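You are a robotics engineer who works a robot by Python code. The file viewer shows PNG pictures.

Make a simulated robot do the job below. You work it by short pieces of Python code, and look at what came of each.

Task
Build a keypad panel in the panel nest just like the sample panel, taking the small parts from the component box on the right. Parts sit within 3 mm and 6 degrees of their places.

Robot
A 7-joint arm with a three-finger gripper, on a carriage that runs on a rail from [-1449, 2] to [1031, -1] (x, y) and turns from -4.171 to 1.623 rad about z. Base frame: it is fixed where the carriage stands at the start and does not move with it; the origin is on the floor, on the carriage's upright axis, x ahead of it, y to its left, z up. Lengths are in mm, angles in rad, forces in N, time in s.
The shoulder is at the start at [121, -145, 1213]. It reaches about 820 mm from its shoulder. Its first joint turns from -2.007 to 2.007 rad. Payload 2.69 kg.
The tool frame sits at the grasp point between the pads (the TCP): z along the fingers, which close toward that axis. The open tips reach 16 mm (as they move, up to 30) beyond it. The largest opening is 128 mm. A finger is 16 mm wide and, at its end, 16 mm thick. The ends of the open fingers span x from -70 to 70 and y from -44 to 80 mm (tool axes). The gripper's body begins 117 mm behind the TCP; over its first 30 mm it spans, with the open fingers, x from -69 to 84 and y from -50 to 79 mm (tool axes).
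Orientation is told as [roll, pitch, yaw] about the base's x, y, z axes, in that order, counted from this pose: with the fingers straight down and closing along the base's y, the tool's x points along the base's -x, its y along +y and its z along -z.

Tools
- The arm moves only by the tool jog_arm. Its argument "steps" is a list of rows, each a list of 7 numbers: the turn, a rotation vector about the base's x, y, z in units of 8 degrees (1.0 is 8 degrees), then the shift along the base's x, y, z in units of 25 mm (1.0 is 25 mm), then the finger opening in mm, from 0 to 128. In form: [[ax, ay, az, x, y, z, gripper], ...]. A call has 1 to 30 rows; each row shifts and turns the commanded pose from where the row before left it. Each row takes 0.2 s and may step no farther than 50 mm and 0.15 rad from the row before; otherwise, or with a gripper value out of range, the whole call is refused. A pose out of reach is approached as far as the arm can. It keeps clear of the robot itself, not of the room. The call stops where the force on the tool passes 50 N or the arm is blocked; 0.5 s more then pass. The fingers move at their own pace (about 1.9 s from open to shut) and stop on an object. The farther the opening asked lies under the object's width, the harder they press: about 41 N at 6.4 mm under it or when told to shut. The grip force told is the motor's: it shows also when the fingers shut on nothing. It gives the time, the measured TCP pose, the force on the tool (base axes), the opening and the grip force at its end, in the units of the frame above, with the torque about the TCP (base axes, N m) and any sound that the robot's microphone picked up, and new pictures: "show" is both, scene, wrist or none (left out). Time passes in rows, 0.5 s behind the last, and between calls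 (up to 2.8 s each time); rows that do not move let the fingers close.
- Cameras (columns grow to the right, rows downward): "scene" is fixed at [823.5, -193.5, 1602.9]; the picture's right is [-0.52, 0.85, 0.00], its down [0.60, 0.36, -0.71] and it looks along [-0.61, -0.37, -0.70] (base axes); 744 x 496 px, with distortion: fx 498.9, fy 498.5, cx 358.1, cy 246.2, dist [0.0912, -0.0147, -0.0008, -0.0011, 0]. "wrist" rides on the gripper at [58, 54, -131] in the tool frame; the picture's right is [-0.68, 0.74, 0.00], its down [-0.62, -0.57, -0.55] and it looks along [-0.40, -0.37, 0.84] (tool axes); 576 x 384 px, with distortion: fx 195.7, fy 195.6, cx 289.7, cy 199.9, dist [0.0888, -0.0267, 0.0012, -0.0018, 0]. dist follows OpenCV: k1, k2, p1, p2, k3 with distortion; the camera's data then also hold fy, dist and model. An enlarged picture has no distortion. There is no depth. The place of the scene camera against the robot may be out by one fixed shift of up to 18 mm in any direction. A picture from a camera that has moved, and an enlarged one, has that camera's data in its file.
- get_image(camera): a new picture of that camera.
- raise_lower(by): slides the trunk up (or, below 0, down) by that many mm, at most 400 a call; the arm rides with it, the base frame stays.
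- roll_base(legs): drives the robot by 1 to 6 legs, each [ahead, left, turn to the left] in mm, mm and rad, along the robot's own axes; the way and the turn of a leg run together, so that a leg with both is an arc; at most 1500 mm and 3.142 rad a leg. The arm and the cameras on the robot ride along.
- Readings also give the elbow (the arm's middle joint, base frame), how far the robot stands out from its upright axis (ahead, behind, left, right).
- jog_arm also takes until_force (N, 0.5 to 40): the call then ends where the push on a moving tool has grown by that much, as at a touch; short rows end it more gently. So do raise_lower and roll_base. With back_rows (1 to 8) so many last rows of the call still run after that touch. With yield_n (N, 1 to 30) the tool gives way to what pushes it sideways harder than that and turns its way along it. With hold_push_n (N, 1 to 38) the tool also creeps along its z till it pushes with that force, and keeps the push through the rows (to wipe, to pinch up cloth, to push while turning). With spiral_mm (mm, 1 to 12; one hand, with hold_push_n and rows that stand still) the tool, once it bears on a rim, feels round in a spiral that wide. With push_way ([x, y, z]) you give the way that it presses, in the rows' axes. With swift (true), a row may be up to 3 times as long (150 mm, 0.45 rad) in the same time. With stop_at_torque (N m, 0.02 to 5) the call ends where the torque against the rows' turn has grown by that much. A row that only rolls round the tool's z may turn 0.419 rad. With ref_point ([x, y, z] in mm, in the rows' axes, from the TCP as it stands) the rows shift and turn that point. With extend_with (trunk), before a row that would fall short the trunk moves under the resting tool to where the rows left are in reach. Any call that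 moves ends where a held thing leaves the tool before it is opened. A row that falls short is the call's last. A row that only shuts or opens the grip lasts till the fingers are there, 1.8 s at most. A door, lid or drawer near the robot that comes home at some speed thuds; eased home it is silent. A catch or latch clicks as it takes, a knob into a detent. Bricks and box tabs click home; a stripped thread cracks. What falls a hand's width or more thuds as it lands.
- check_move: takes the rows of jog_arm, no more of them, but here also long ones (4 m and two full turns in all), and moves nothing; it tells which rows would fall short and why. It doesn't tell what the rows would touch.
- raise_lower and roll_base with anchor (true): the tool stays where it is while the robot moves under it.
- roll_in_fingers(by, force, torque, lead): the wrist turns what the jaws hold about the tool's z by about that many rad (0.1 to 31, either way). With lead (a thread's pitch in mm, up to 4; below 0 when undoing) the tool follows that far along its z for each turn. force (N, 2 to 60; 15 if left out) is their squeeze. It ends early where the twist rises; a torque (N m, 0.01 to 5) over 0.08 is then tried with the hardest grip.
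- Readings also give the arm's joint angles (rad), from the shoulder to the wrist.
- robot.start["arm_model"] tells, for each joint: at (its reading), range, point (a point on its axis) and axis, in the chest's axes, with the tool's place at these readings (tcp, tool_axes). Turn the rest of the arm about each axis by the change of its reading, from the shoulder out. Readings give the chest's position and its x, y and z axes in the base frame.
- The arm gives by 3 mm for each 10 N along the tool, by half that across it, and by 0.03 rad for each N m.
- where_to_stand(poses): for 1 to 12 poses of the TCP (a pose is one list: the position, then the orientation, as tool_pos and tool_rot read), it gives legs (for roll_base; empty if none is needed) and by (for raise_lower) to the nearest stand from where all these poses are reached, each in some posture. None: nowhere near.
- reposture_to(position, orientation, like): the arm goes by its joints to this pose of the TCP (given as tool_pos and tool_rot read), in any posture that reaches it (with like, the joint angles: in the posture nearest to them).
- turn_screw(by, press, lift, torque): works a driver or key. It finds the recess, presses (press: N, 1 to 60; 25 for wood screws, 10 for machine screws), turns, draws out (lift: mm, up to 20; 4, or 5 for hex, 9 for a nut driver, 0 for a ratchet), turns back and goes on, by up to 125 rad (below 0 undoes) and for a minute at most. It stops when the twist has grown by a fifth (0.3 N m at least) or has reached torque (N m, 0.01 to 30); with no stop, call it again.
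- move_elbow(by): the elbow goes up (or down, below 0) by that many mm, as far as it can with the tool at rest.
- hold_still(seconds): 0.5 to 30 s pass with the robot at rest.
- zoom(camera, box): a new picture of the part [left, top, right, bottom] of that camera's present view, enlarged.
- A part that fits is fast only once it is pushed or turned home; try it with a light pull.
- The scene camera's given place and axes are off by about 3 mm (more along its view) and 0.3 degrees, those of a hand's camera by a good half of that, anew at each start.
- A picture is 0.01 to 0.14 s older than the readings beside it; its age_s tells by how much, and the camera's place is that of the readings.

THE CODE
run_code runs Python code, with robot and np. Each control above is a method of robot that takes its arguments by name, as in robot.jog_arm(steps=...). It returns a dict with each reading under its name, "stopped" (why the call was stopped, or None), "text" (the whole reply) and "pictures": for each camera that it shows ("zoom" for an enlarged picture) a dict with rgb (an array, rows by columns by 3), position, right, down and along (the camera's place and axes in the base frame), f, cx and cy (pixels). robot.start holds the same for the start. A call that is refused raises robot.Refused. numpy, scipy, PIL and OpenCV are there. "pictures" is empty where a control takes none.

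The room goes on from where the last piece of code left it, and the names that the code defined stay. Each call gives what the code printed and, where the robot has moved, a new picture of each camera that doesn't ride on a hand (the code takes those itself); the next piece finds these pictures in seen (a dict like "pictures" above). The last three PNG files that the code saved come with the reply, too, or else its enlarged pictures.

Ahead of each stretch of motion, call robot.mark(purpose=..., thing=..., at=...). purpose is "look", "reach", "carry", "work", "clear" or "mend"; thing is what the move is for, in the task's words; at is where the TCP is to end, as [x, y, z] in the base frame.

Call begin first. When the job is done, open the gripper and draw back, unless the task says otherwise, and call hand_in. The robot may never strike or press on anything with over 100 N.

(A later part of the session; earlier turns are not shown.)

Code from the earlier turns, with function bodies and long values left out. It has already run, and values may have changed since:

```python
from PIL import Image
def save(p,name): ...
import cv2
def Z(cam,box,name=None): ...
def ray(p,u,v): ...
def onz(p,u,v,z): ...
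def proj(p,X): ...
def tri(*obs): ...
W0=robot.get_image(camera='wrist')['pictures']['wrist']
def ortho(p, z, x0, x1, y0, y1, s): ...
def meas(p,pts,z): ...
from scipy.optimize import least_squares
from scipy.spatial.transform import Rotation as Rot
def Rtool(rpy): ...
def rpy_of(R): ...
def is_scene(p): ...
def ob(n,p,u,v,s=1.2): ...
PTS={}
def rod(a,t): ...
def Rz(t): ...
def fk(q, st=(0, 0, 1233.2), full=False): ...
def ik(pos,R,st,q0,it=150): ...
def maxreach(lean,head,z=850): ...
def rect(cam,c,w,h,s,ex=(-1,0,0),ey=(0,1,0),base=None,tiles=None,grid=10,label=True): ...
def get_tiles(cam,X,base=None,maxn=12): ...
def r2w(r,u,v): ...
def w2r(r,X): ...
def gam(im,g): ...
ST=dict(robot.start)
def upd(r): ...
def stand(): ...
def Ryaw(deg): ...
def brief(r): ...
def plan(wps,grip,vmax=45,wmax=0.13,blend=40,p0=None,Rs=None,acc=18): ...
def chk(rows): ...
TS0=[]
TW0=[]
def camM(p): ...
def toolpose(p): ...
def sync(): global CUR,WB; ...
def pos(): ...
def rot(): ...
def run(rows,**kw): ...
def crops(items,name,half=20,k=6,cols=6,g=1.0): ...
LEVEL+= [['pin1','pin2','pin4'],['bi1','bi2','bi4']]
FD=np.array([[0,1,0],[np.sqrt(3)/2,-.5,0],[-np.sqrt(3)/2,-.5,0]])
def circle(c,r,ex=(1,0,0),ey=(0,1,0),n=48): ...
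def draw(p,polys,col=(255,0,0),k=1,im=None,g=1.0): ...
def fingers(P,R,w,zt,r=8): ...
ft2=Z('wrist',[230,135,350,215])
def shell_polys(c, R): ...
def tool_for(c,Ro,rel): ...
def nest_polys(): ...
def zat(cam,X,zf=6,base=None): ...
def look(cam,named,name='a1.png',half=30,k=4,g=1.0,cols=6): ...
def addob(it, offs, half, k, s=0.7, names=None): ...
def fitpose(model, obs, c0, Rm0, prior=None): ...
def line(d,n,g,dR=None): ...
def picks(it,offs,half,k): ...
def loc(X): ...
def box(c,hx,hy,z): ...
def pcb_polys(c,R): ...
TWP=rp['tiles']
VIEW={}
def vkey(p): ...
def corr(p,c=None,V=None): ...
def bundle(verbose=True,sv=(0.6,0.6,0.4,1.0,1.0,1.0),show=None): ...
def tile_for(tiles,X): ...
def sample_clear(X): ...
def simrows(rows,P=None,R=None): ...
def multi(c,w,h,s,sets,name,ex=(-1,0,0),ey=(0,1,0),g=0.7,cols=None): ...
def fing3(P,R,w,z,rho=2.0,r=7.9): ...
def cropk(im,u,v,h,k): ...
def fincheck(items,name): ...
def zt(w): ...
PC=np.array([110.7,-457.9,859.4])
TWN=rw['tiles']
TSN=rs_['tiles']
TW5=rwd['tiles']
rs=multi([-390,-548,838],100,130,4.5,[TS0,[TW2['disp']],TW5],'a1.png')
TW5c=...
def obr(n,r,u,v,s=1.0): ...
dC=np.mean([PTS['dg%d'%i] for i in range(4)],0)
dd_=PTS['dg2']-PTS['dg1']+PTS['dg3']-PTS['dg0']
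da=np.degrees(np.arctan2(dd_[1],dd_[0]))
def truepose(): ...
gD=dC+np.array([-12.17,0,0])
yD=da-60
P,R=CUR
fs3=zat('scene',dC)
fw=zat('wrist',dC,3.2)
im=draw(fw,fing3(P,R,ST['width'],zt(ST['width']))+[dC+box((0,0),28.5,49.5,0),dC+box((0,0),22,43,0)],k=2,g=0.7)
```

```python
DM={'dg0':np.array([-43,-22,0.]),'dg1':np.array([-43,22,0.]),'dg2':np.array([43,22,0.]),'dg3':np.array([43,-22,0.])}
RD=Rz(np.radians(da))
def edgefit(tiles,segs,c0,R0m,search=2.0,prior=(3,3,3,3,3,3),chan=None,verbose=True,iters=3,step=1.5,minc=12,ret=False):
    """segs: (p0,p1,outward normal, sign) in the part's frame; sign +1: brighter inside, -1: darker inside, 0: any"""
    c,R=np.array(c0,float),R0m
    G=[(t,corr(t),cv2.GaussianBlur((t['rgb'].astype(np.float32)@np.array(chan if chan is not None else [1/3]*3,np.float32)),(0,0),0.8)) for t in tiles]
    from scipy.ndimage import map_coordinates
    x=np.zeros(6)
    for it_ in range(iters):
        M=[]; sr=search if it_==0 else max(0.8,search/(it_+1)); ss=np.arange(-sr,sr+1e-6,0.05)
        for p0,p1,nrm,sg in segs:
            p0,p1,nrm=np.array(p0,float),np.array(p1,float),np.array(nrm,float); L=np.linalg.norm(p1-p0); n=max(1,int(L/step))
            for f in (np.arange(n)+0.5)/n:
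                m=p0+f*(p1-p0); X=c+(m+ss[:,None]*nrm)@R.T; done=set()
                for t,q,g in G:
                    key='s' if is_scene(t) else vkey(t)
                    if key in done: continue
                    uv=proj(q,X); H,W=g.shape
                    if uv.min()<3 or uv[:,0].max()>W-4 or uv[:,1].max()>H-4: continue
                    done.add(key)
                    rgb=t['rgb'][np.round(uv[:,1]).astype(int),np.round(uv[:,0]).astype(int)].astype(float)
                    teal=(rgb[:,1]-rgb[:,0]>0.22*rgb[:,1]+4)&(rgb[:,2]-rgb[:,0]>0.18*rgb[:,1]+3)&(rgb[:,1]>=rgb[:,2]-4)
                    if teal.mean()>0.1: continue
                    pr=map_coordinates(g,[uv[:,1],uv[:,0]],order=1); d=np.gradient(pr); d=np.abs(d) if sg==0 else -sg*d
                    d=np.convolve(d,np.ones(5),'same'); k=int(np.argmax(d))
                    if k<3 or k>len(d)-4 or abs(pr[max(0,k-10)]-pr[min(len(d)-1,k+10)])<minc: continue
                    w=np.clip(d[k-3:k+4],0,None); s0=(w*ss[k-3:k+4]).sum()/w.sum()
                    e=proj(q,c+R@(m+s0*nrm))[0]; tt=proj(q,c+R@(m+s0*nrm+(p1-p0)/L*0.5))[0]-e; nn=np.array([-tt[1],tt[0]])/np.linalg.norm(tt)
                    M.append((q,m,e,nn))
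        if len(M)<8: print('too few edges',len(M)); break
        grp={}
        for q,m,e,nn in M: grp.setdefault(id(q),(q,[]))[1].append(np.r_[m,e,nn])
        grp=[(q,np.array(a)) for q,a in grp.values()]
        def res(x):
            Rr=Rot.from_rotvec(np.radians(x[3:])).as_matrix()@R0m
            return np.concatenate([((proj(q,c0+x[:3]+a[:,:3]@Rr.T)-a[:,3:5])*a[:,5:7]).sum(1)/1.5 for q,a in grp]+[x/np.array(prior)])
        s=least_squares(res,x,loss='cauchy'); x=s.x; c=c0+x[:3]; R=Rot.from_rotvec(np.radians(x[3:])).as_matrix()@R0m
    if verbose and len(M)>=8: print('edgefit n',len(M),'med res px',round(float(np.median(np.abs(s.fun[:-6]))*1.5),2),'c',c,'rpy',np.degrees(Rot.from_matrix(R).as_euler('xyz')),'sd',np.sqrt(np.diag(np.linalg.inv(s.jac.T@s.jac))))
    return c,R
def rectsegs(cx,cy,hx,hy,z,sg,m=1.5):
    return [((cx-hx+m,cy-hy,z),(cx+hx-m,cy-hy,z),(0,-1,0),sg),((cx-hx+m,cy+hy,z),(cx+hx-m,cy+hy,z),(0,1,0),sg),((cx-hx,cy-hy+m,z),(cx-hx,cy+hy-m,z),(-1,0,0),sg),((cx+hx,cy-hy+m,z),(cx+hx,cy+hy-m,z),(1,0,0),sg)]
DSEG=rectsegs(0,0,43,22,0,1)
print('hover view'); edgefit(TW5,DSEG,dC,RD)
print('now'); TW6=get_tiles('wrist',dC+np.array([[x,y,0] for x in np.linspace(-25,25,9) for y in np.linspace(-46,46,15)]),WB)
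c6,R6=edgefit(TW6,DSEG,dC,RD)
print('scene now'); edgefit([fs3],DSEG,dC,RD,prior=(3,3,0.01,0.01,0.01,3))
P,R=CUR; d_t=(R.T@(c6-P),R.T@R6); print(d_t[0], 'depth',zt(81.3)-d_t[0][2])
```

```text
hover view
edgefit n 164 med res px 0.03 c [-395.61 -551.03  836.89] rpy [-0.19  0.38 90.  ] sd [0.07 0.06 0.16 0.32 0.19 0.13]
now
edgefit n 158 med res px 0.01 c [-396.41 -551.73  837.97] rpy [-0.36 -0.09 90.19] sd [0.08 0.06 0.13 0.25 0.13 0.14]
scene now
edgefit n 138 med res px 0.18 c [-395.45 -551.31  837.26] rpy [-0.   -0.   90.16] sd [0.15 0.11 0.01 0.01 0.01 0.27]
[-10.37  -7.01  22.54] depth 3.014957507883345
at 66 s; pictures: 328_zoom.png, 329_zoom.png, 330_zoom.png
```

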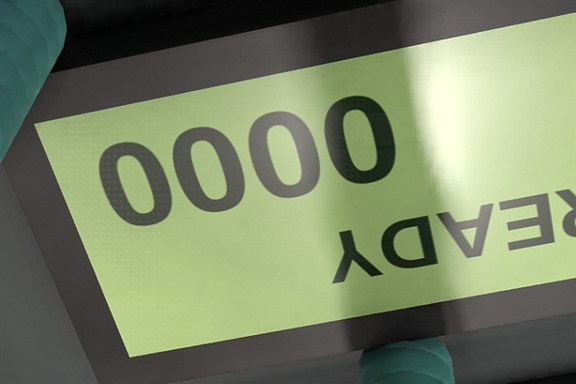

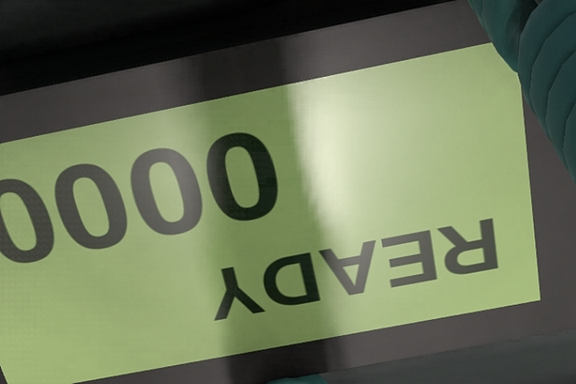

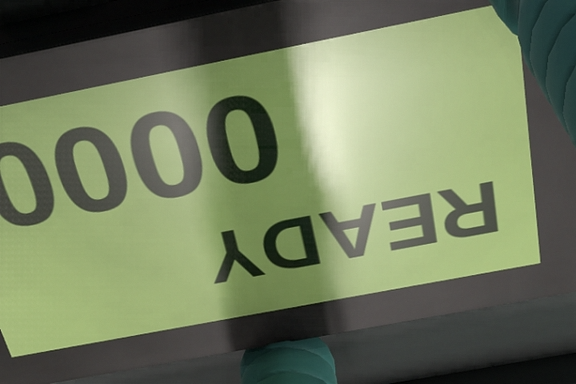

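```python
from scipy.spatial import ConvexHull
from scipy.ndimage import map_coordinates
def tealness(rgb):
    f=rgb.astype(np.float32); return cv2.GaussianBlur((np.minimum(f[...,1],f[...,2]+6)-f[...,0])/(f[...,1]+20)-np.clip(f[...,2]-f[...,1],0,None)/(f[...,1]+20)*2,(0,0),0.7)
def fhull(q,P,R,i,rc,z,rho=2.0,r=7.9,off=(0,0),L=14):
    pts=[circle(FD[i]*rc+[off[0],off[1],z-rho+rho*np.sin(a)],r-rho+rho*np.cos(a),n=40) for a in np.radians([0,30,60,90])]+[circle(FD[i]*rc+[off[0],off[1],z-L],r,n=40)]
    uv=proj(q,P+np.vstack(pts)@R.T); h=ConvexHull(uv); return uv,h
def fedges(tiles,w,z0):
    E=[]
    for i in range(3):
        P,R=toolpose(tiles[0]); X=P+R@(FD[i]*(w/2+8)+[0,0,z0])
        best=None
        for t in tiles:
            u,v=proj(corr(t,V={}),X)[0]; m=min(u,v,576-u,384-v)
            if best is None or m>best[0]: best=(m,t)
        if best[0]<15: continue
        t=best[1]; q=corr(t,V={}); uv,h=fhull(q,P,R,i,w/2+8,z0); T=t['rgb'].astype(np.float32); sc=t['f']/170
        tn=tealness(t['rgb']); vs=h.vertices
        for a,b in zip(vs,np.roll(vs,-1)):
            if a>=4*41 and b>=4*41: continue
            d=uv[b]-uv[a]; L=np.linalg.norm(d); n=np.array([d[1],-d[0]])/L
            for f in np.arange(0.5,max(1,L/3))/max(1,L/3):
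                m=uv[a]+f*d; ss=np.arange(-2.2*sc,2.2*sc,0.25); pp=m+ss[:,None]*n
                if pp.min()<1 or pp[:,0].max()>574 or pp[:,1].max()>382: continue
                pr=map_coordinates(tn,[pp[:,1],pp[:,0]],order=1)
                if pr[:4].mean()<0.15 or pr[-4:].mean()>0.08: continue
                C=np.stack([map_coordinates(T[...,c],[pp[:,1],pp[:,0]],order=1) for c in range(3)],1)
                k0=np.argmin(np.gradient(pr)); g=np.linalg.norm(np.gradient(C,axis=0),axis=1); lo,hi=max(0,k0-8),k0+9
                E.append((i,q,pp[lo:hi].T@g[lo:hi]**2/(g[lo:hi]**2).sum(),sc))
    return E
fwn=[zat('wrist',P+R@(d*48.6+[0,0,26])) for d in FD]
FS={128:([Z_ for Z_ in TW0]+[W0],16),50:([ft2],28),73.1:(TWP,27),94:(TWN,24),81.3:(fwn,26)}
FE={w:fedges(t,w,z) for w,(t,z) in FS.items()}
def fres(w,E,z,drc,off,rho,r):
    out=[]
    for i in range(3):
        Ei=[e for e in E if e[0]==i]
        if not Ei: continue
        q=Ei[0][1]; P_,R_=toolpose(FS[w][0][0]); uv,h=fhull(q,P_,R_,i,w/2+8+drc,z,rho,r,off)
        pts=np.array([e[2] for e in Ei]); out.append((pts@h.equations[:,:2].T+h.equations[:,2]).max(1)/Ei[0][3]/0.1)
    return np.concatenate(out)
ws_=list(FE); print({w:[sum(e[0]==i for e in FE[w]) for i in range(3)] for w in ws_})
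def allres(x): return np.concatenate([fres(w,FE[w],x[4+2*k],x[5+2*k],x[:2],x[2],x[3]) for k,w in enumerate(ws_)]+[[(x[2]-2)/0.3]])
s=least_squares(allres,np.r_[0,0,2,7.9,np.ravel([[FS[w][1],0] for w in ws_])],loss='cauchy',diff_step=None,x_scale=1)
print(s.x[:4],[(w,s.x[4+2*k].round(2),s.x[5+2*k].round(2)) for k,w in enumerate(ws_)],np.median(np.abs(s.fun))*0.1)
```

```text
{128: [22, 26, 28], 50: [50, 61, 64], 73.1: [1, 55, 1], 94: [19, 74, 51], 81.3: [69, 84, 72]}
[2.6  1.69 2.09 7.6 ] [(128, np.float64(10.3), np.float64(-2.84)), (50, np.float64(23.08), np.float64(-1.17)), (73.1, np.float64(21.57), np.float64(-1.78)), (94, np.float64(18.73), np.float64(-2.35)), (81.3, np.float64(20.73), np.float64(-2.12))] 0.06799333243574585
at 66 s; pictures: 331_zoom.png, 332_zoom.png, 333_zoom.png
```

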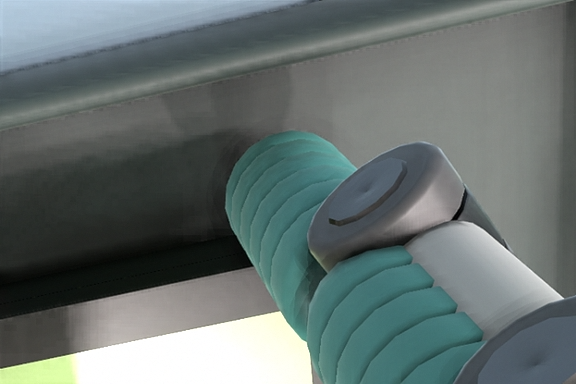

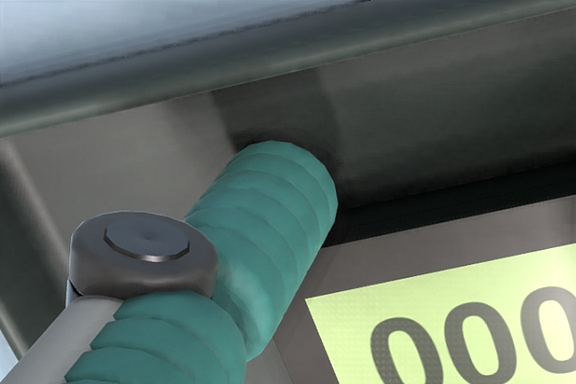

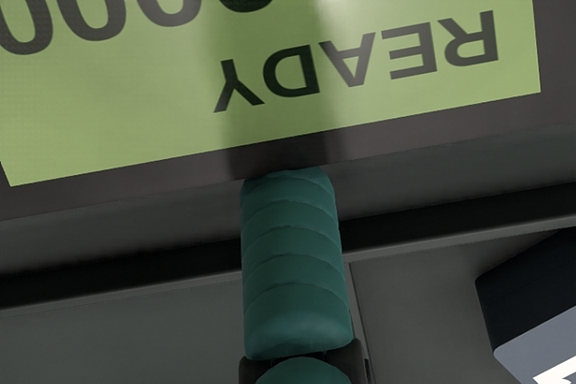

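```python
def zt(w):
    dr=w/2+8-30.5; return 29.5-71+np.sqrt(71**2-dr**2)
print([(w,round(zt(w),1)) for w in [0,10,20,31,50,73,81,94,128]])
HD=np.array([173.8,-498.2,859.4])
Pt,Rt=tool_for(HD+[0,0,7+13+6],Rz(np.radians(-0.15)),d_t); print(Pt,np.degrees(rpy_of(Rt)))
robot.mark(purpose='carry',thing='display onto its header',at=[float(v) for v in Pt-[0,0,6]])
P=pos()
rows=plan([(P+[0,0,50],None),(P+[120,10,85],Ryaw(10)),(Pt+[-60,0,35],Rt),(Pt+[0,0,22],None),(Pt,None)],77,vmax=42,blend=[40,60,50,18],acc=9)
chk(rows); print([p[2].round() for p,_ in simrows(rows)])
r=run(rows)
P,R=CUR; c=P+R@d_t[0]; Rd=R@d_t[1]
Image.fromarray(draw(WB,pcb_polys(PC,np.eye(3))+nest_polys()+[c+box((0,0),43,22,0)@Rd.T],k=2)).save('a1.png')
```

```text
[(0, np.float64(25.8)), (10, np.float64(27.3)), (20, np.float64(28.4)), (31, np.float64(29.2)), (50, np.float64(29.5)), (73, np.float64(28.1)), (81, np.float64(27.2)), (94, np.float64(25.1)), (128, np.float64(16.1))]
[ 174.81 -485.77  907.97] [ -0.11   0.21 -60.23]
20 rows: every row is in reach
[np.float64(867.0), np.float64(882.0), np.float64(904.0), np.float64(921.0), np.float64(932.0), np.float64(941.0), np.float64(945.0), np.float64(945.0), np.float64(945.0), np.float64(944.0), np.float64(944.0), np.float64(944.0), np.float64(944.0), np.float64(943.0), np.float64(943.0), np.float64(941.0), np.float64(935.0), np.float64(925.0), np.float64(912.0), np.float64(908.0)]
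t 70.6 stop None pos [176.0, -482.8, 906.5] rot [ -0.11  -0.11 -60.16] F [0.8, 0.5, -0.5] T [0.02, -0.01, -0.01] w 81.3 g 23.3 
 q [-0.801, 0.028, 0.853, 1.459, -0.258, 0.97, -0.01] base [-235.5, -4.0, -1.579] chest 1155.9
 >> joints allow a turn about the tool's z of: [3.316, -3.142]
 true [ 176.53 -483.05  906.52] [ -0.18   0.06 -60.23]
at 71 s; pictures: scene, a1.png
```

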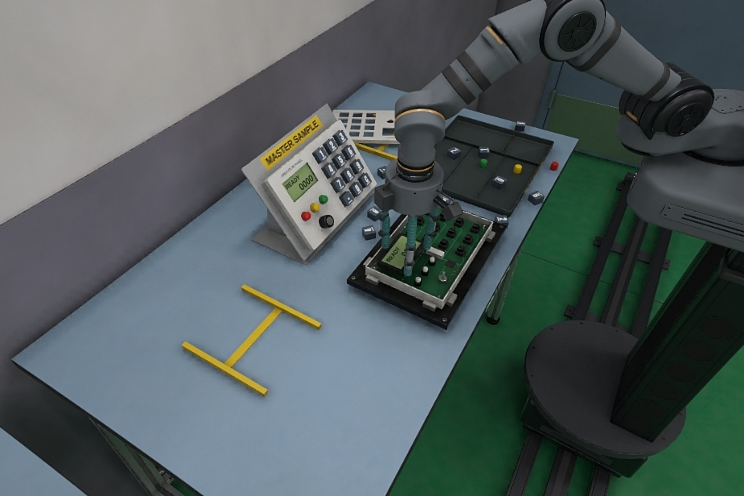

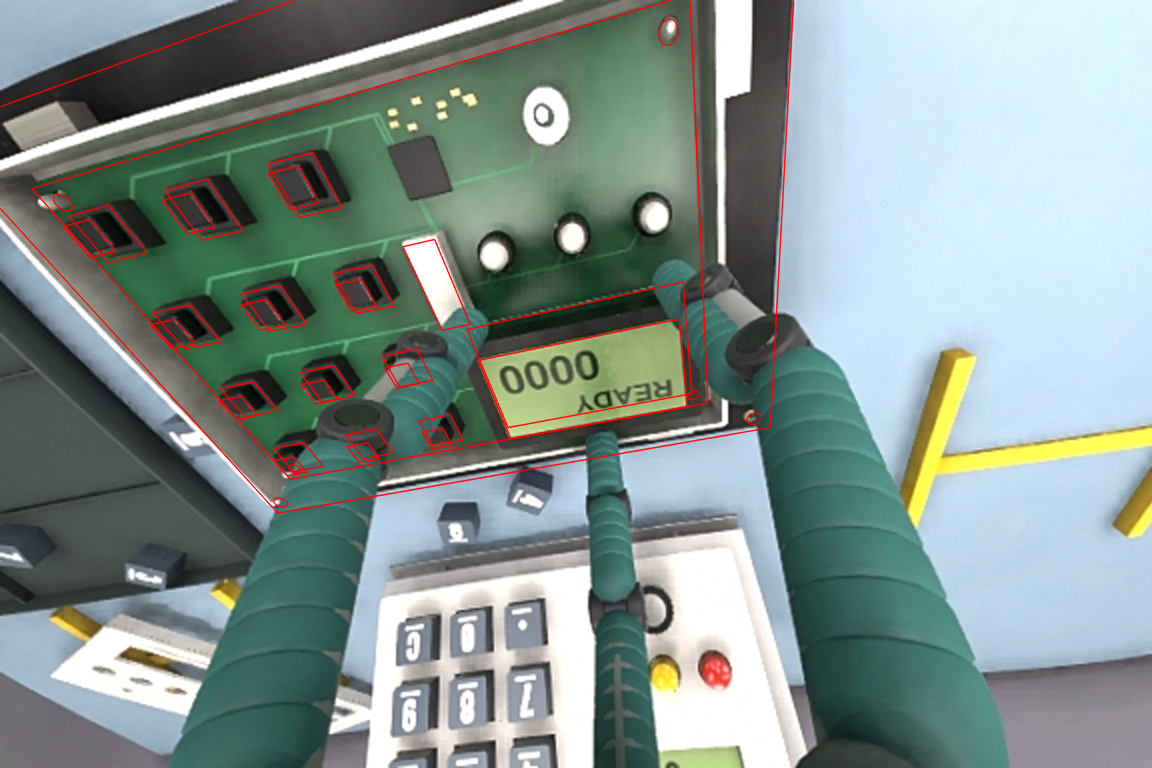

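```python
it3=look('wrist',[(n,PTS[n]) for n in ['nq1','nq2','nq3','ns4']],'a3.png',half=60,k=3,cols=4,g=0.8)
TW7=get_tiles('wrist',c+np.array([[x,y,0] for x in np.linspace(-52,52,15) for y in np.linspace(-25,30,9)]),WB)
c7,R7=edgefit(TW7,DSEG,c,Rd)
fs4=zat('scene',c); edgefit([fs4],DSEG,c7,R7,prior=(3,3,0.01,0.01,0.01,3))
r7=rect(None,HD+[0,20,0],130,90,8,tiles=TW7); Image.fromarray(gam(r7['rgb'],0.6)).save('a1.png'); save(fs4,'a2.png')
```

```text
edgefit n 158 med res px 0.02 c [ 175.53 -495.56  883.95] rpy [-0.26 -0.03 -0.16] sd [0.06 0.08 0.13 0.13 0.25 0.14]
edgefit n 120 med res px 0.11 c [ 174.23 -496.69  883.95] rpy [-0.26 -0.03 -0.2 ] sd [0.11 0.06 0.01 0.01 0.01 0.13]
at 71 s; pictures: a3.png, a1.png, a2.png
```

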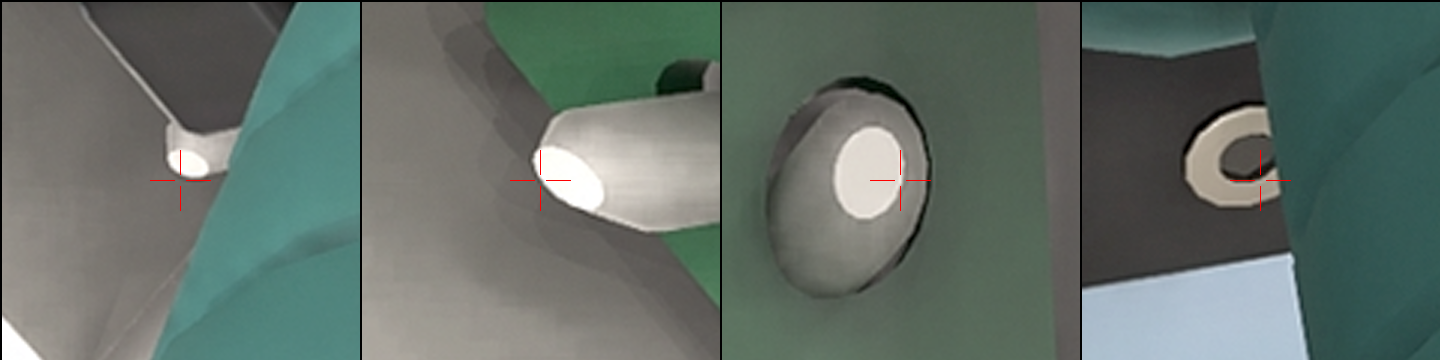

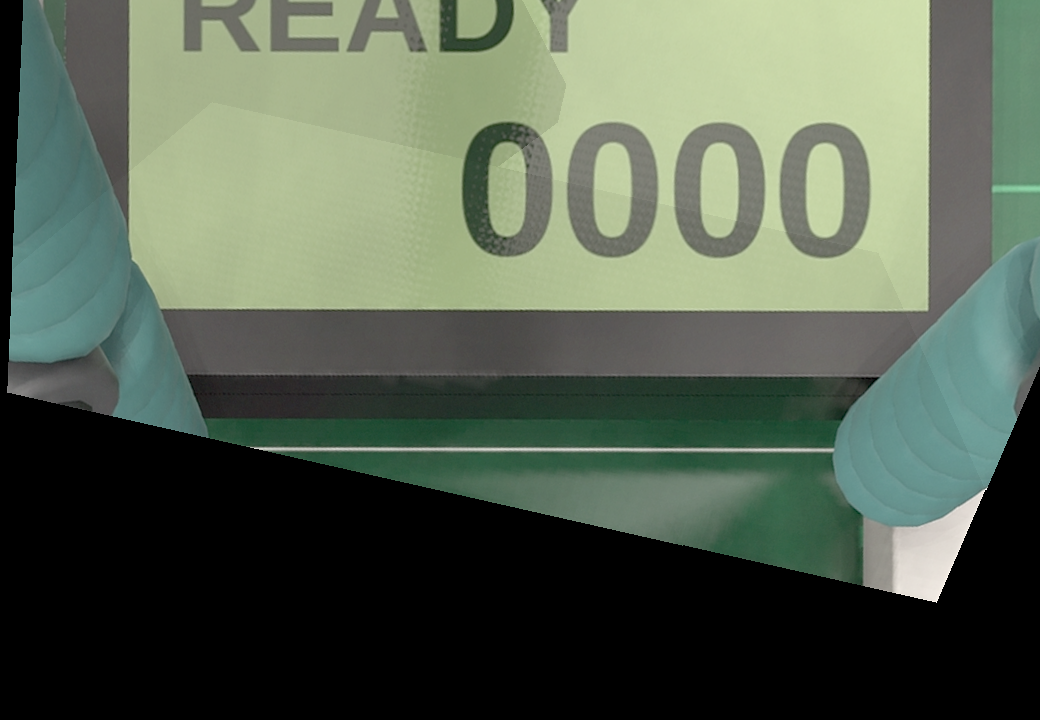

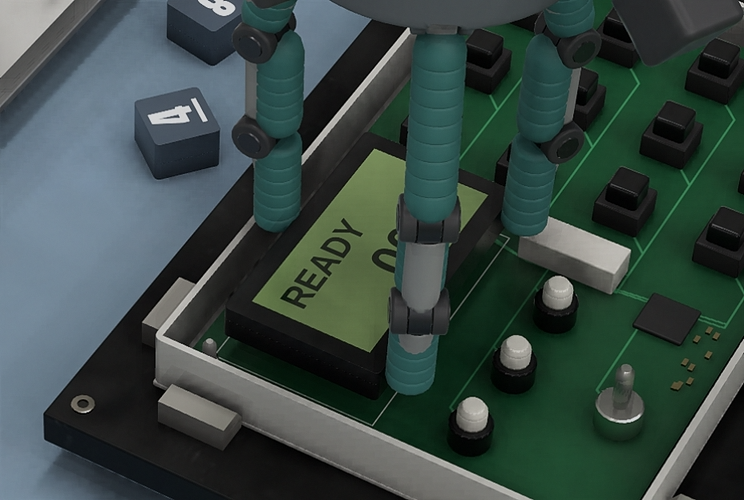

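```python
def locview(o,pts=None):
    k=vkey(o[0][1]); pts=pts or PTS
    def res(x):
        V={k:x}; return np.concatenate([(proj(corr(p,V=V),pts[n])[0]-[u,v])/1.0 for n,p,u,v in o]+[x/np.array([1.5,1.5,1.5,4,4,4])])
    s=least_squares(res,np.zeros(6)); VIEW[k]=s.x; print('view',s.x,'res',s.fun[:-6].round(1))
o=picks(it3,[(188,163),(569,178),(868,172),(1251,157)],60,3); locview(o)
for n,p,u,v in o: ob(n,p,u,v,0.8)
c7,R7=edgefit(TW7,DSEG,c,Rd)
edgefit([fs4],DSEG,c7,R7,prior=(3,3,0.01,0.01,0.01,3))
r7=rect(None,HD+[0,20,0],130,90,8,tiles=TW7)
col=r7['rgb'][425:475,400:700].astype(float).mean((1,2)); print('outline near edge y',r2w(r7,500,425+np.argmax(col)))
r8=rect(None,HD,130,90,8,tiles=TSN); g=r8['rgb'].astype(float)[...,0]
print('outline (scene): near',r2w(r8,0,560+np.argmax(g[560:640,300:700].mean(1)))[1],'far',r2w(r8,0,80+np.argmax(g[80:160,300:700].mean(1)))[1],'right',r2w(r8,880+np.argmax(g[200:560,880:960].mean(0)),0)[0],'left',r2w(r8,106+np.argmax(g[200:560,106:160].mean(0)),0)[0])
P,R=truepose(); print(P,'in hand',R.T@(c7-P))
```

```text
view [ 0.66 -0.75  1.63  1.1   0.07 -2.8 ] res [ 0.7  0.4 -0.1 -0.1  0.2 -0.3 -0.9  0.5]
edgefit n 158 med res px 0.02 c [ 175.93 -496.08  885.48] rpy [-0.19 -0.03 -0.32] sd [0.06 0.07 0.13 0.13 0.25 0.14]
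edgefit n 120 med res px 0.12 c [ 175.59 -496.04  885.48] rpy [-0.19 -0.03 -0.23] sd [0.11 0.06 0.01 0.01 0.01 0.13]
outline near edge y [ 176.24 -468.01  859.4 ]
outline (scene): near -468.1375 far -528.1375 right 122.86250000000001 left 224.6125
[ 176.96 -483.6   908.06] in hand [-10.39  -7.    22.57]
at 71 s; pictures: none, as the robot has not moved
```

```python
def findcirc(t,X,rad,sg=1,search=3.0,s=14,chan=None):
    r=rect(None,X,2*(rad+search)+2,2*(rad+search)+2,s,tiles=[t]); g=cv2.GaussianBlur(r['rgb'].astype(np.float32)@np.array(chan or [1/3]*3,np.float32),(0,0),1.0)
    n=int((rad+0.5)*s); yy,xx=np.mgrid[-n:n+1,-n:n+1]; rr=np.hypot(xx,yy)/s; K=(-(rr-rad)*np.exp(-((rr-rad)/0.15)**2)).astype(np.float32); K[K>0]/=K[K>0].sum(); K[K<0]/=-K[K<0].sum()
    C=sg*cv2.filter2D(g,-1,K); m=n+2; C[:m]=C[-m:]=-1e3; C[:,:m]=-1e3; C[:,-m:]=-1e3
    v,u=np.unravel_index(np.argmax(C),C.shape); return r2w(r,u,v),float(C[v,u])
def pinview(names=('nq1','nq2','nq3')):
    o=[]
    for n in names:
        t=zat('wrist',PTS[n]); X,sc=findcirc(t,PTS[n],1.3); print(n,X-PTS[n],round(sc,1)); o.append((n,t,*proj(corr(t),X)[0]))
    locview(o)
HD=np.array([173.74,-498.1,859.4])
d=HD+[0,0,21]-np.array([175.8,-496.05,885.48]); print(d)
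r=run(line(d,2,77,Rot.from_euler('xyz',[0.15,0,0.12],degrees=True).as_matrix()),until_force=5)
pinview()
P,R=truepose(); c=P+R@d_t[0]; Rd=R@d_t[1]; print('display',c,np.degrees(Rot.from_matrix(Rd).as_euler('xyz')))
fs4=zat('scene',c); edgefit([fs4],DSEG,c,Rd,prior=(3,3,0.01,0.01,0.01,3))
```

```text
[-2.06 -2.05 -5.08]
t 71.4 stop None pos [175.9, -486.6, 901.9] rot [ -0.11   0.34 -60.16] F [0.8, 0.8, 1.7] T [-0.06, -0.01, 0.03] w 81.3 g 23.3 
 q [-0.794, 0.028, 0.873, 1.44, -0.258, 0.977, -0.021] base [-235.5, -4.0, -1.579] chest 1155.9
 >> joints allow a turn about the tool's z of: [3.316, -2.967]
 true [ 173.89 -485.16  902.96] [ -0.15   0.4  -60.24]
nq1 [-1.74 -0.05  0.  ] 77.6
nq2 [-1.66 -0.05  0.  ] 83.6
nq3 [-1.74  0.74  0.  ] 64.2
view [ 1.82 -1.   -0.1   2.37  0.74 -2.98] res [ 0.8  0.3 -0.3 -0.5 -0.1  0.3]
display [ 174.27 -498.11  880.06] [ 0.28  0.17 -0.33]
edgefit n 123 med res px 0.12 c [ 174.11 -498.    880.06] rpy [ 0.28  0.17 -0.28] sd [0.11 0.06 0.01 0.01 0.01 0.13]
at 71 s; pictures: scene, 350_zoom.png, 351_zoom.png, 352_zoom.png
```

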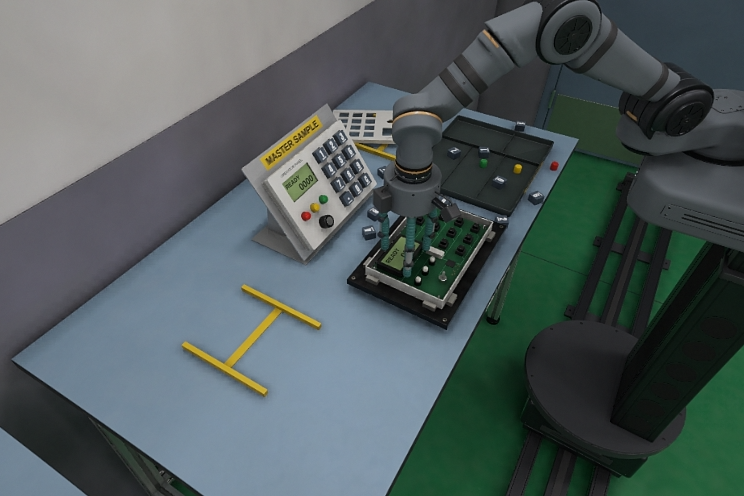

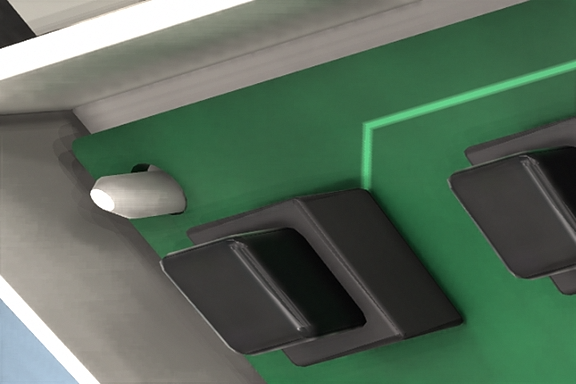

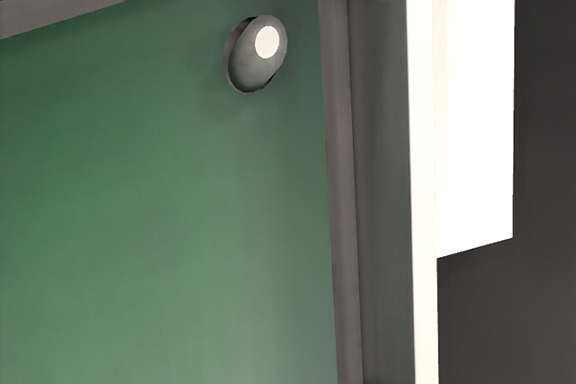

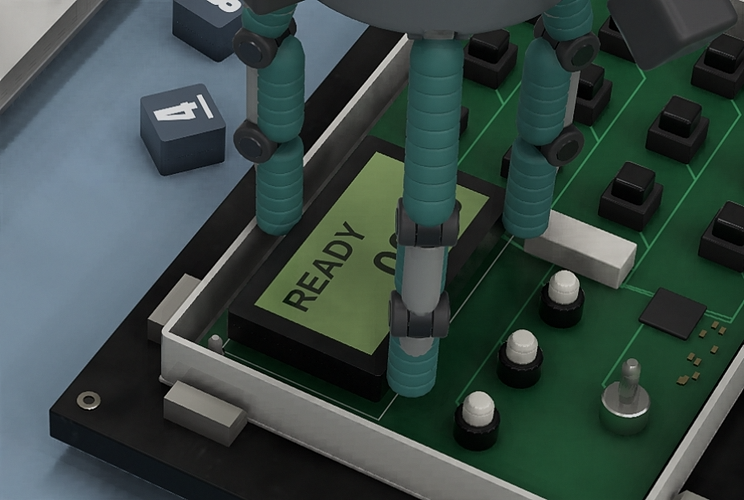

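```python
r=run(line([-0.45,0,-1],1,77)+line([0,0,-4],3,77),until_force=6)
pinview()
P,R=truepose(); c=P+R@d_t[0]; Rd=R@d_t[1]
TW7=get_tiles('wrist',c+np.array([[x,y,0] for x in np.linspace(-45,45,15) for y in np.linspace(-24,24,9)]),WB)
c7,R7=edgefit(TW7,DSEG,c,Rd); print('in hand',R.T@(c7-P),'tips z',P[2]-zt(81.3))
fs4=zat('scene',c); save(fs4,'a1.png')
```

```text
t 72.8 stop stopped in row 4: the force on the tool changed by as much as was asked; the commanded pose now lies on the row's line, as far along as the tool got pos [174.3, -485.4, 903.1] rot [ -0.17   0.17 -60.16] F [0.7, 0.7, 0.9] T [-0.01, -0.04, 0.01] w 81.3 g 23.2 
 q [-0.794, 0.028, 0.866, 1.452, -0.257, 0.963, -0.016] base [-235.5, -4.0, -1.579] chest 1155.8
 >> joints allow a turn about the tool's z of: [3.316, -2.967] | stopped in row 4: the force on the tool changed by as much as was asked; the commanded pose now lies on the row's line, as far along as the tool got
 true [ 173.15 -486.64  900.75] [ -0.05   0.11 -60.15]
nq1 [0.19 0.09 0.  ] 77.4
nq2 [ 0.05 -1.48  0.  ] 74.6
nq3 [-2.31 -0.91  0.  ] 60.2
view [ 2.13  0.64  1.49  0.93  1.09 -2.07] res [ 0.5  0.5 -0.2 -0.5 -0.1  0.1]
edgefit n 158 med res px 0.01 c [ 173.97 -498.27  879.62] rpy [ 0.01 -0.03 -0.19] sd [0.06 0.07 0.13 0.13 0.25 0.14]
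in hand [-10.37  -7.    22.55] tips z 875.047608676861
at 73 s; pictures: scene, a1.png
```

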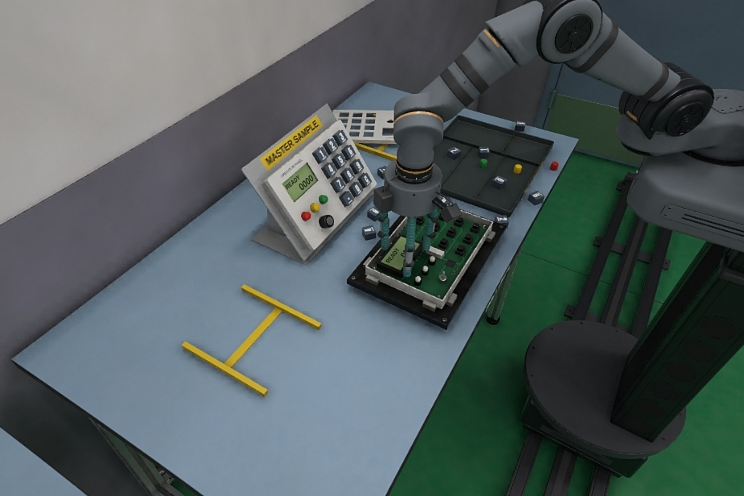

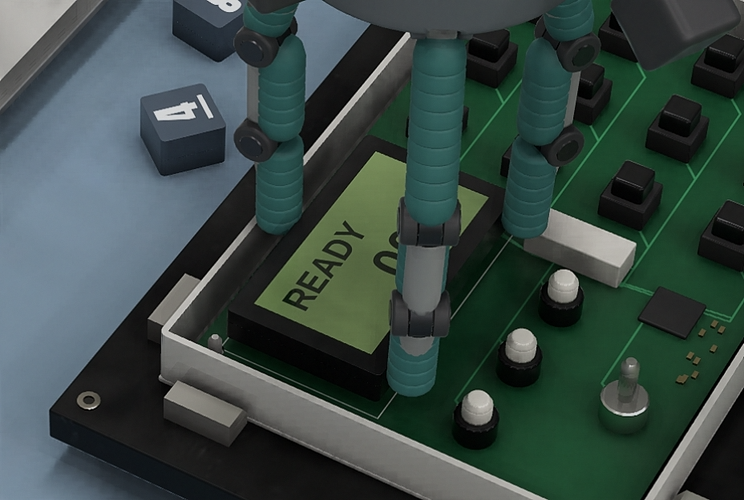

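```python
r=run([[0]*6+[85]]+line([0,0,0.5],1,85))
pinview()
TW7=get_tiles('wrist',HD+[0,0,15]+np.array([[x,y,0] for x in np.linspace(-47,47,15) for y in np.linspace(-26,26,9)]),WB)
fs4=zat('scene',c); save(fs4,'a1.png')
for z in [873,879]: c8,R8=edgefit(TW7,DSEG,np.r_[c7[:2],z],R7,search=3)
```

```text
t 73.8 stop None pos [174.8, -486.6, 901.6] rot [ -0.11   0.63 -60.22] F [-0.8, 0.2, -0.7] T [0.02, 0.0, 0.0] w 85.2 g 0.3 
 q [-0.792, 0.026, 0.876, 1.433, -0.262, 0.986, -0.024] base [-235.5, -4.0, -1.579] chest 1155.9
 >> joints allow a turn about the tool's z of: [3.316, -2.967]
 true [ 174.8  -486.07  902.16] [ -0.18   0.52 -60.15]
nq1 [-0.52  0.02  0.  ] 43.4
nq2 [-0.31  0.02  0.  ] 83.3
nq3 [-0.52  0.66  0.  ] 64.1
view [ 0.73 -0.98 -0.14  2.62  1.42 -2.35] res [ 0.6  0.1 -0.3 -0.3 -0.1  0.2]
edgefit n 112 med res px 0.07 c [ 174.04 -491.62  879.67] rpy [-0.15 -0.15 -0.12] sd [0.09 0.11 0.19 0.3  0.43 0.17]
edgefit n 163 med res px 0.02 c [ 174.05 -498.61  879.61] rpy [ 0.52 -0.01 -0.18] sd [0.05 0.07 0.13 0.13 0.24 0.12]
at 74 s; pictures: scene, a1.png
```

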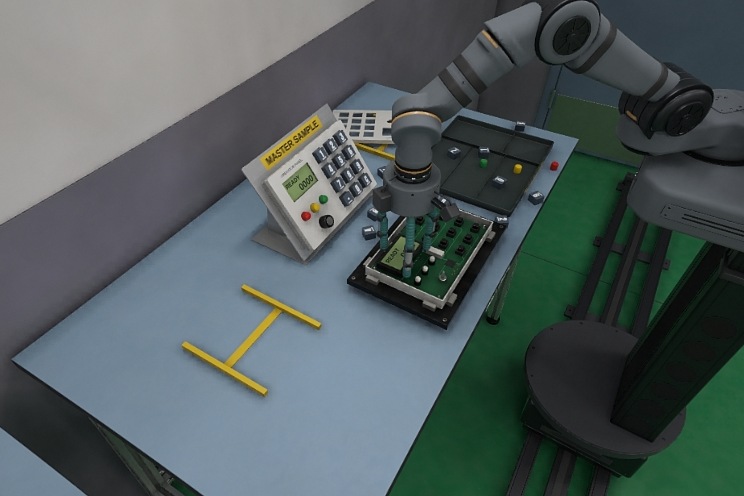

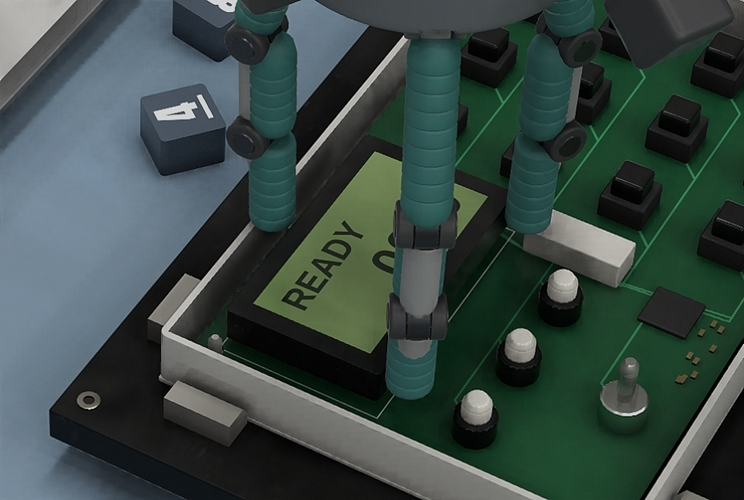

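```python
P,R=truepose()
tgt=np.array([173.9,-498.4,879.6+1.8+zt(30)])
robot.mark(purpose='work',thing='press the display home',at=[float(v) for v in tgt-[0,0,9]])
d=tgt-P; print(d)
rows=line([0,0,d[2]],2,85)+line([d[0],d[1],0],3,30)+line([0,0,0],2,30)
r=run(rows)
fs4=zat('scene',c); save(fs4,'a1.png')
r=run(line([0,0,-19],8,30),until_force=25)
pinview(); P,R=truepose(); print('tips z',P[2]-zt(30))
fs4=zat('scene',c); save(fs4,'a2.png')
```

```text
[ -1.27 -11.74   8.66]
t 75.3 stop None pos [173.7, -498.0, 909.4] rot [  0.     0.52 -60.22] F [-0.6, 0.3, -1.3] T [-0.02, 0.02, 0.02] w 30.4 g 0.0 
 q [-0.775, 0.024, 0.88, 1.379, -0.278, 1.042, -0.058] base [-235.5, -4.0, -1.579] chest 1155.9
 >> mean force: [-0.04, -0.25, 0.23] | joints allow a turn about the tool's z of: [3.316, -2.967]
 true [ 171.83 -498.59  911.62] [ -0.09   0.47 -60.1 ]
t 77.1 stop None pos [174.0, -498.4, 901.5] rot [  0.06   0.06 -60.28] F [-1.1, 0.2, 21.9] T [0.1, 0.12, 0.0] w 30.4 g 0.1 
 q [-0.775, 0.024, 0.901, 1.382, -0.267, 1.007, -0.045] base [-235.5, -4.0, -1.579] chest 1155.5
 >> joints allow a turn about the tool's z of: [3.316, -2.967] | heard: snap
 true [ 172.93 -499.6   902.73] [  0.08   0.01 -60.14]
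nq1 [ 0.12 -1.41  0.  ] 76.8
nq2 [ 0.12 -2.12  0.  ] 79.3
nq3 [ 3.34 -3.34  0.  ] 0.0
view [ 0.51  4.71 -3.91 -5.28 14.08  9.09] res [ 3.5  4.4 -0.2 -3.6 -1.7  0.3]
tips z 870.3832731912443
at 77 s; pictures: scene, a1.png, a2.png
```

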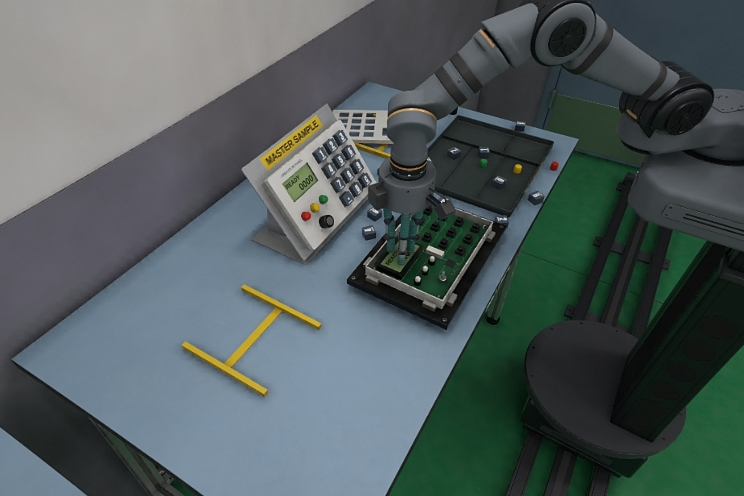

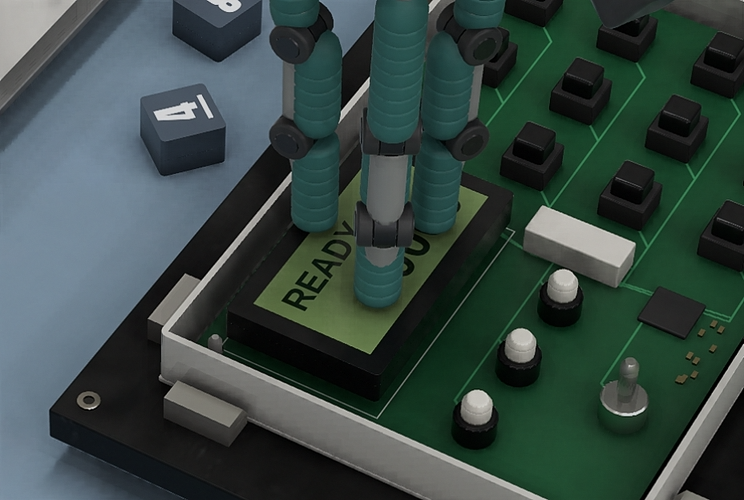

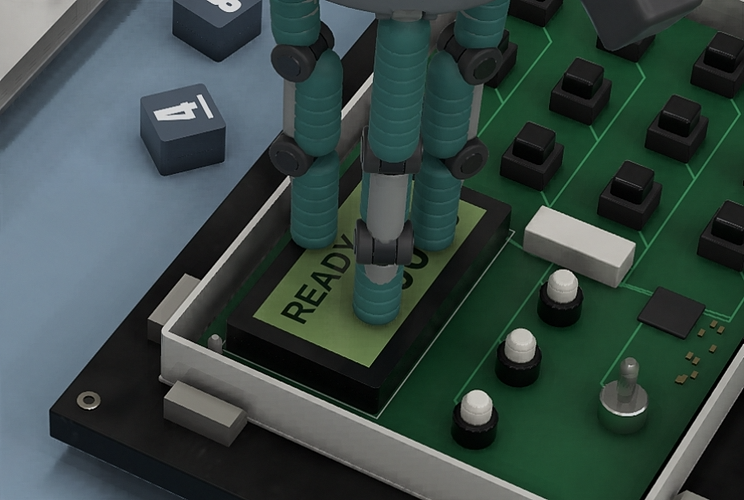

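```python
VIEW.pop(vkey(WB),None)
edgefit([fs4],DSEG,np.array([173.74,-498.1,872.6]),np.eye(3),prior=(0.05,0.05,3,0.01,0.01,1))
KA=[-18.0,-58.0,-98.0]; KB=[-57,-19,19,57]
def circsegs(cx,cy,r,z,sg,n=16):
    t=np.linspace(0,2*np.pi,n+1); L=[]
    for a,b in zip(t[:-1],t[1:]):
        m=(a+b)/2; c=np.array([cx+r*np.cos(m),cy+r*np.sin(m),z]); tt=np.array([-np.sin(m),np.cos(m),0])*0.3
        L.append((c-tt,c+tt,(np.cos(m),np.sin(m),0),sg))
    return L
def cover_polys(c,R):
    L=[box((0,0),132.7,87.8,0),box((63.7,-39.8),43.9,22.9,0)]+[box((a,b),14.15,14.15,0) for a in KA for b in KB]+[circle([a,20,0],10) for a in(39.8,71.6,103.4)]+[circle([71.6,57.5,0],5)]
    return [c+P@R.T for P in L]
ea=PTS['cvr']-PTS['cvg']; ea/=np.linalg.norm(ea); eb=PTS['cvk']-PTS['cvy']; eb-=ea*(eb@ea); eb/=np.linalg.norm(eb); RC=np.stack([ea,eb,np.cross(ea,eb)],1); cC=PTS['cvy']-RC@np.array([71.6,20,0])
print(cC,np.degrees(Rot.from_matrix(RC).as_euler('xyz')))
TC=TW0[:7]
r0=rect(None,cC,290,200,4.5,ex=-RC[:,0],ey=RC[:,1],tiles=TC); Image.fromarray(r0['rgb']).save('a1.png')
r1=rect(None,cC,290,200,4.5,ex=-RC[:,0],ey=RC[:,1],tiles=TS0); Image.fromarray(r1['rgb']).save('a2.png')
```

```text
edgefit n 124 med res px 0.12 c [ 173.74 -498.6   873.4 ] rpy [ 0.   -0.   -0.25] sd [0.05 0.08 0.14 0.01 0.01 0.13]
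[-284.29 -817.47  839.17] [ -3.32  -2.15 115.48]
at 77 s; pictures: a1.png, a2.png
```

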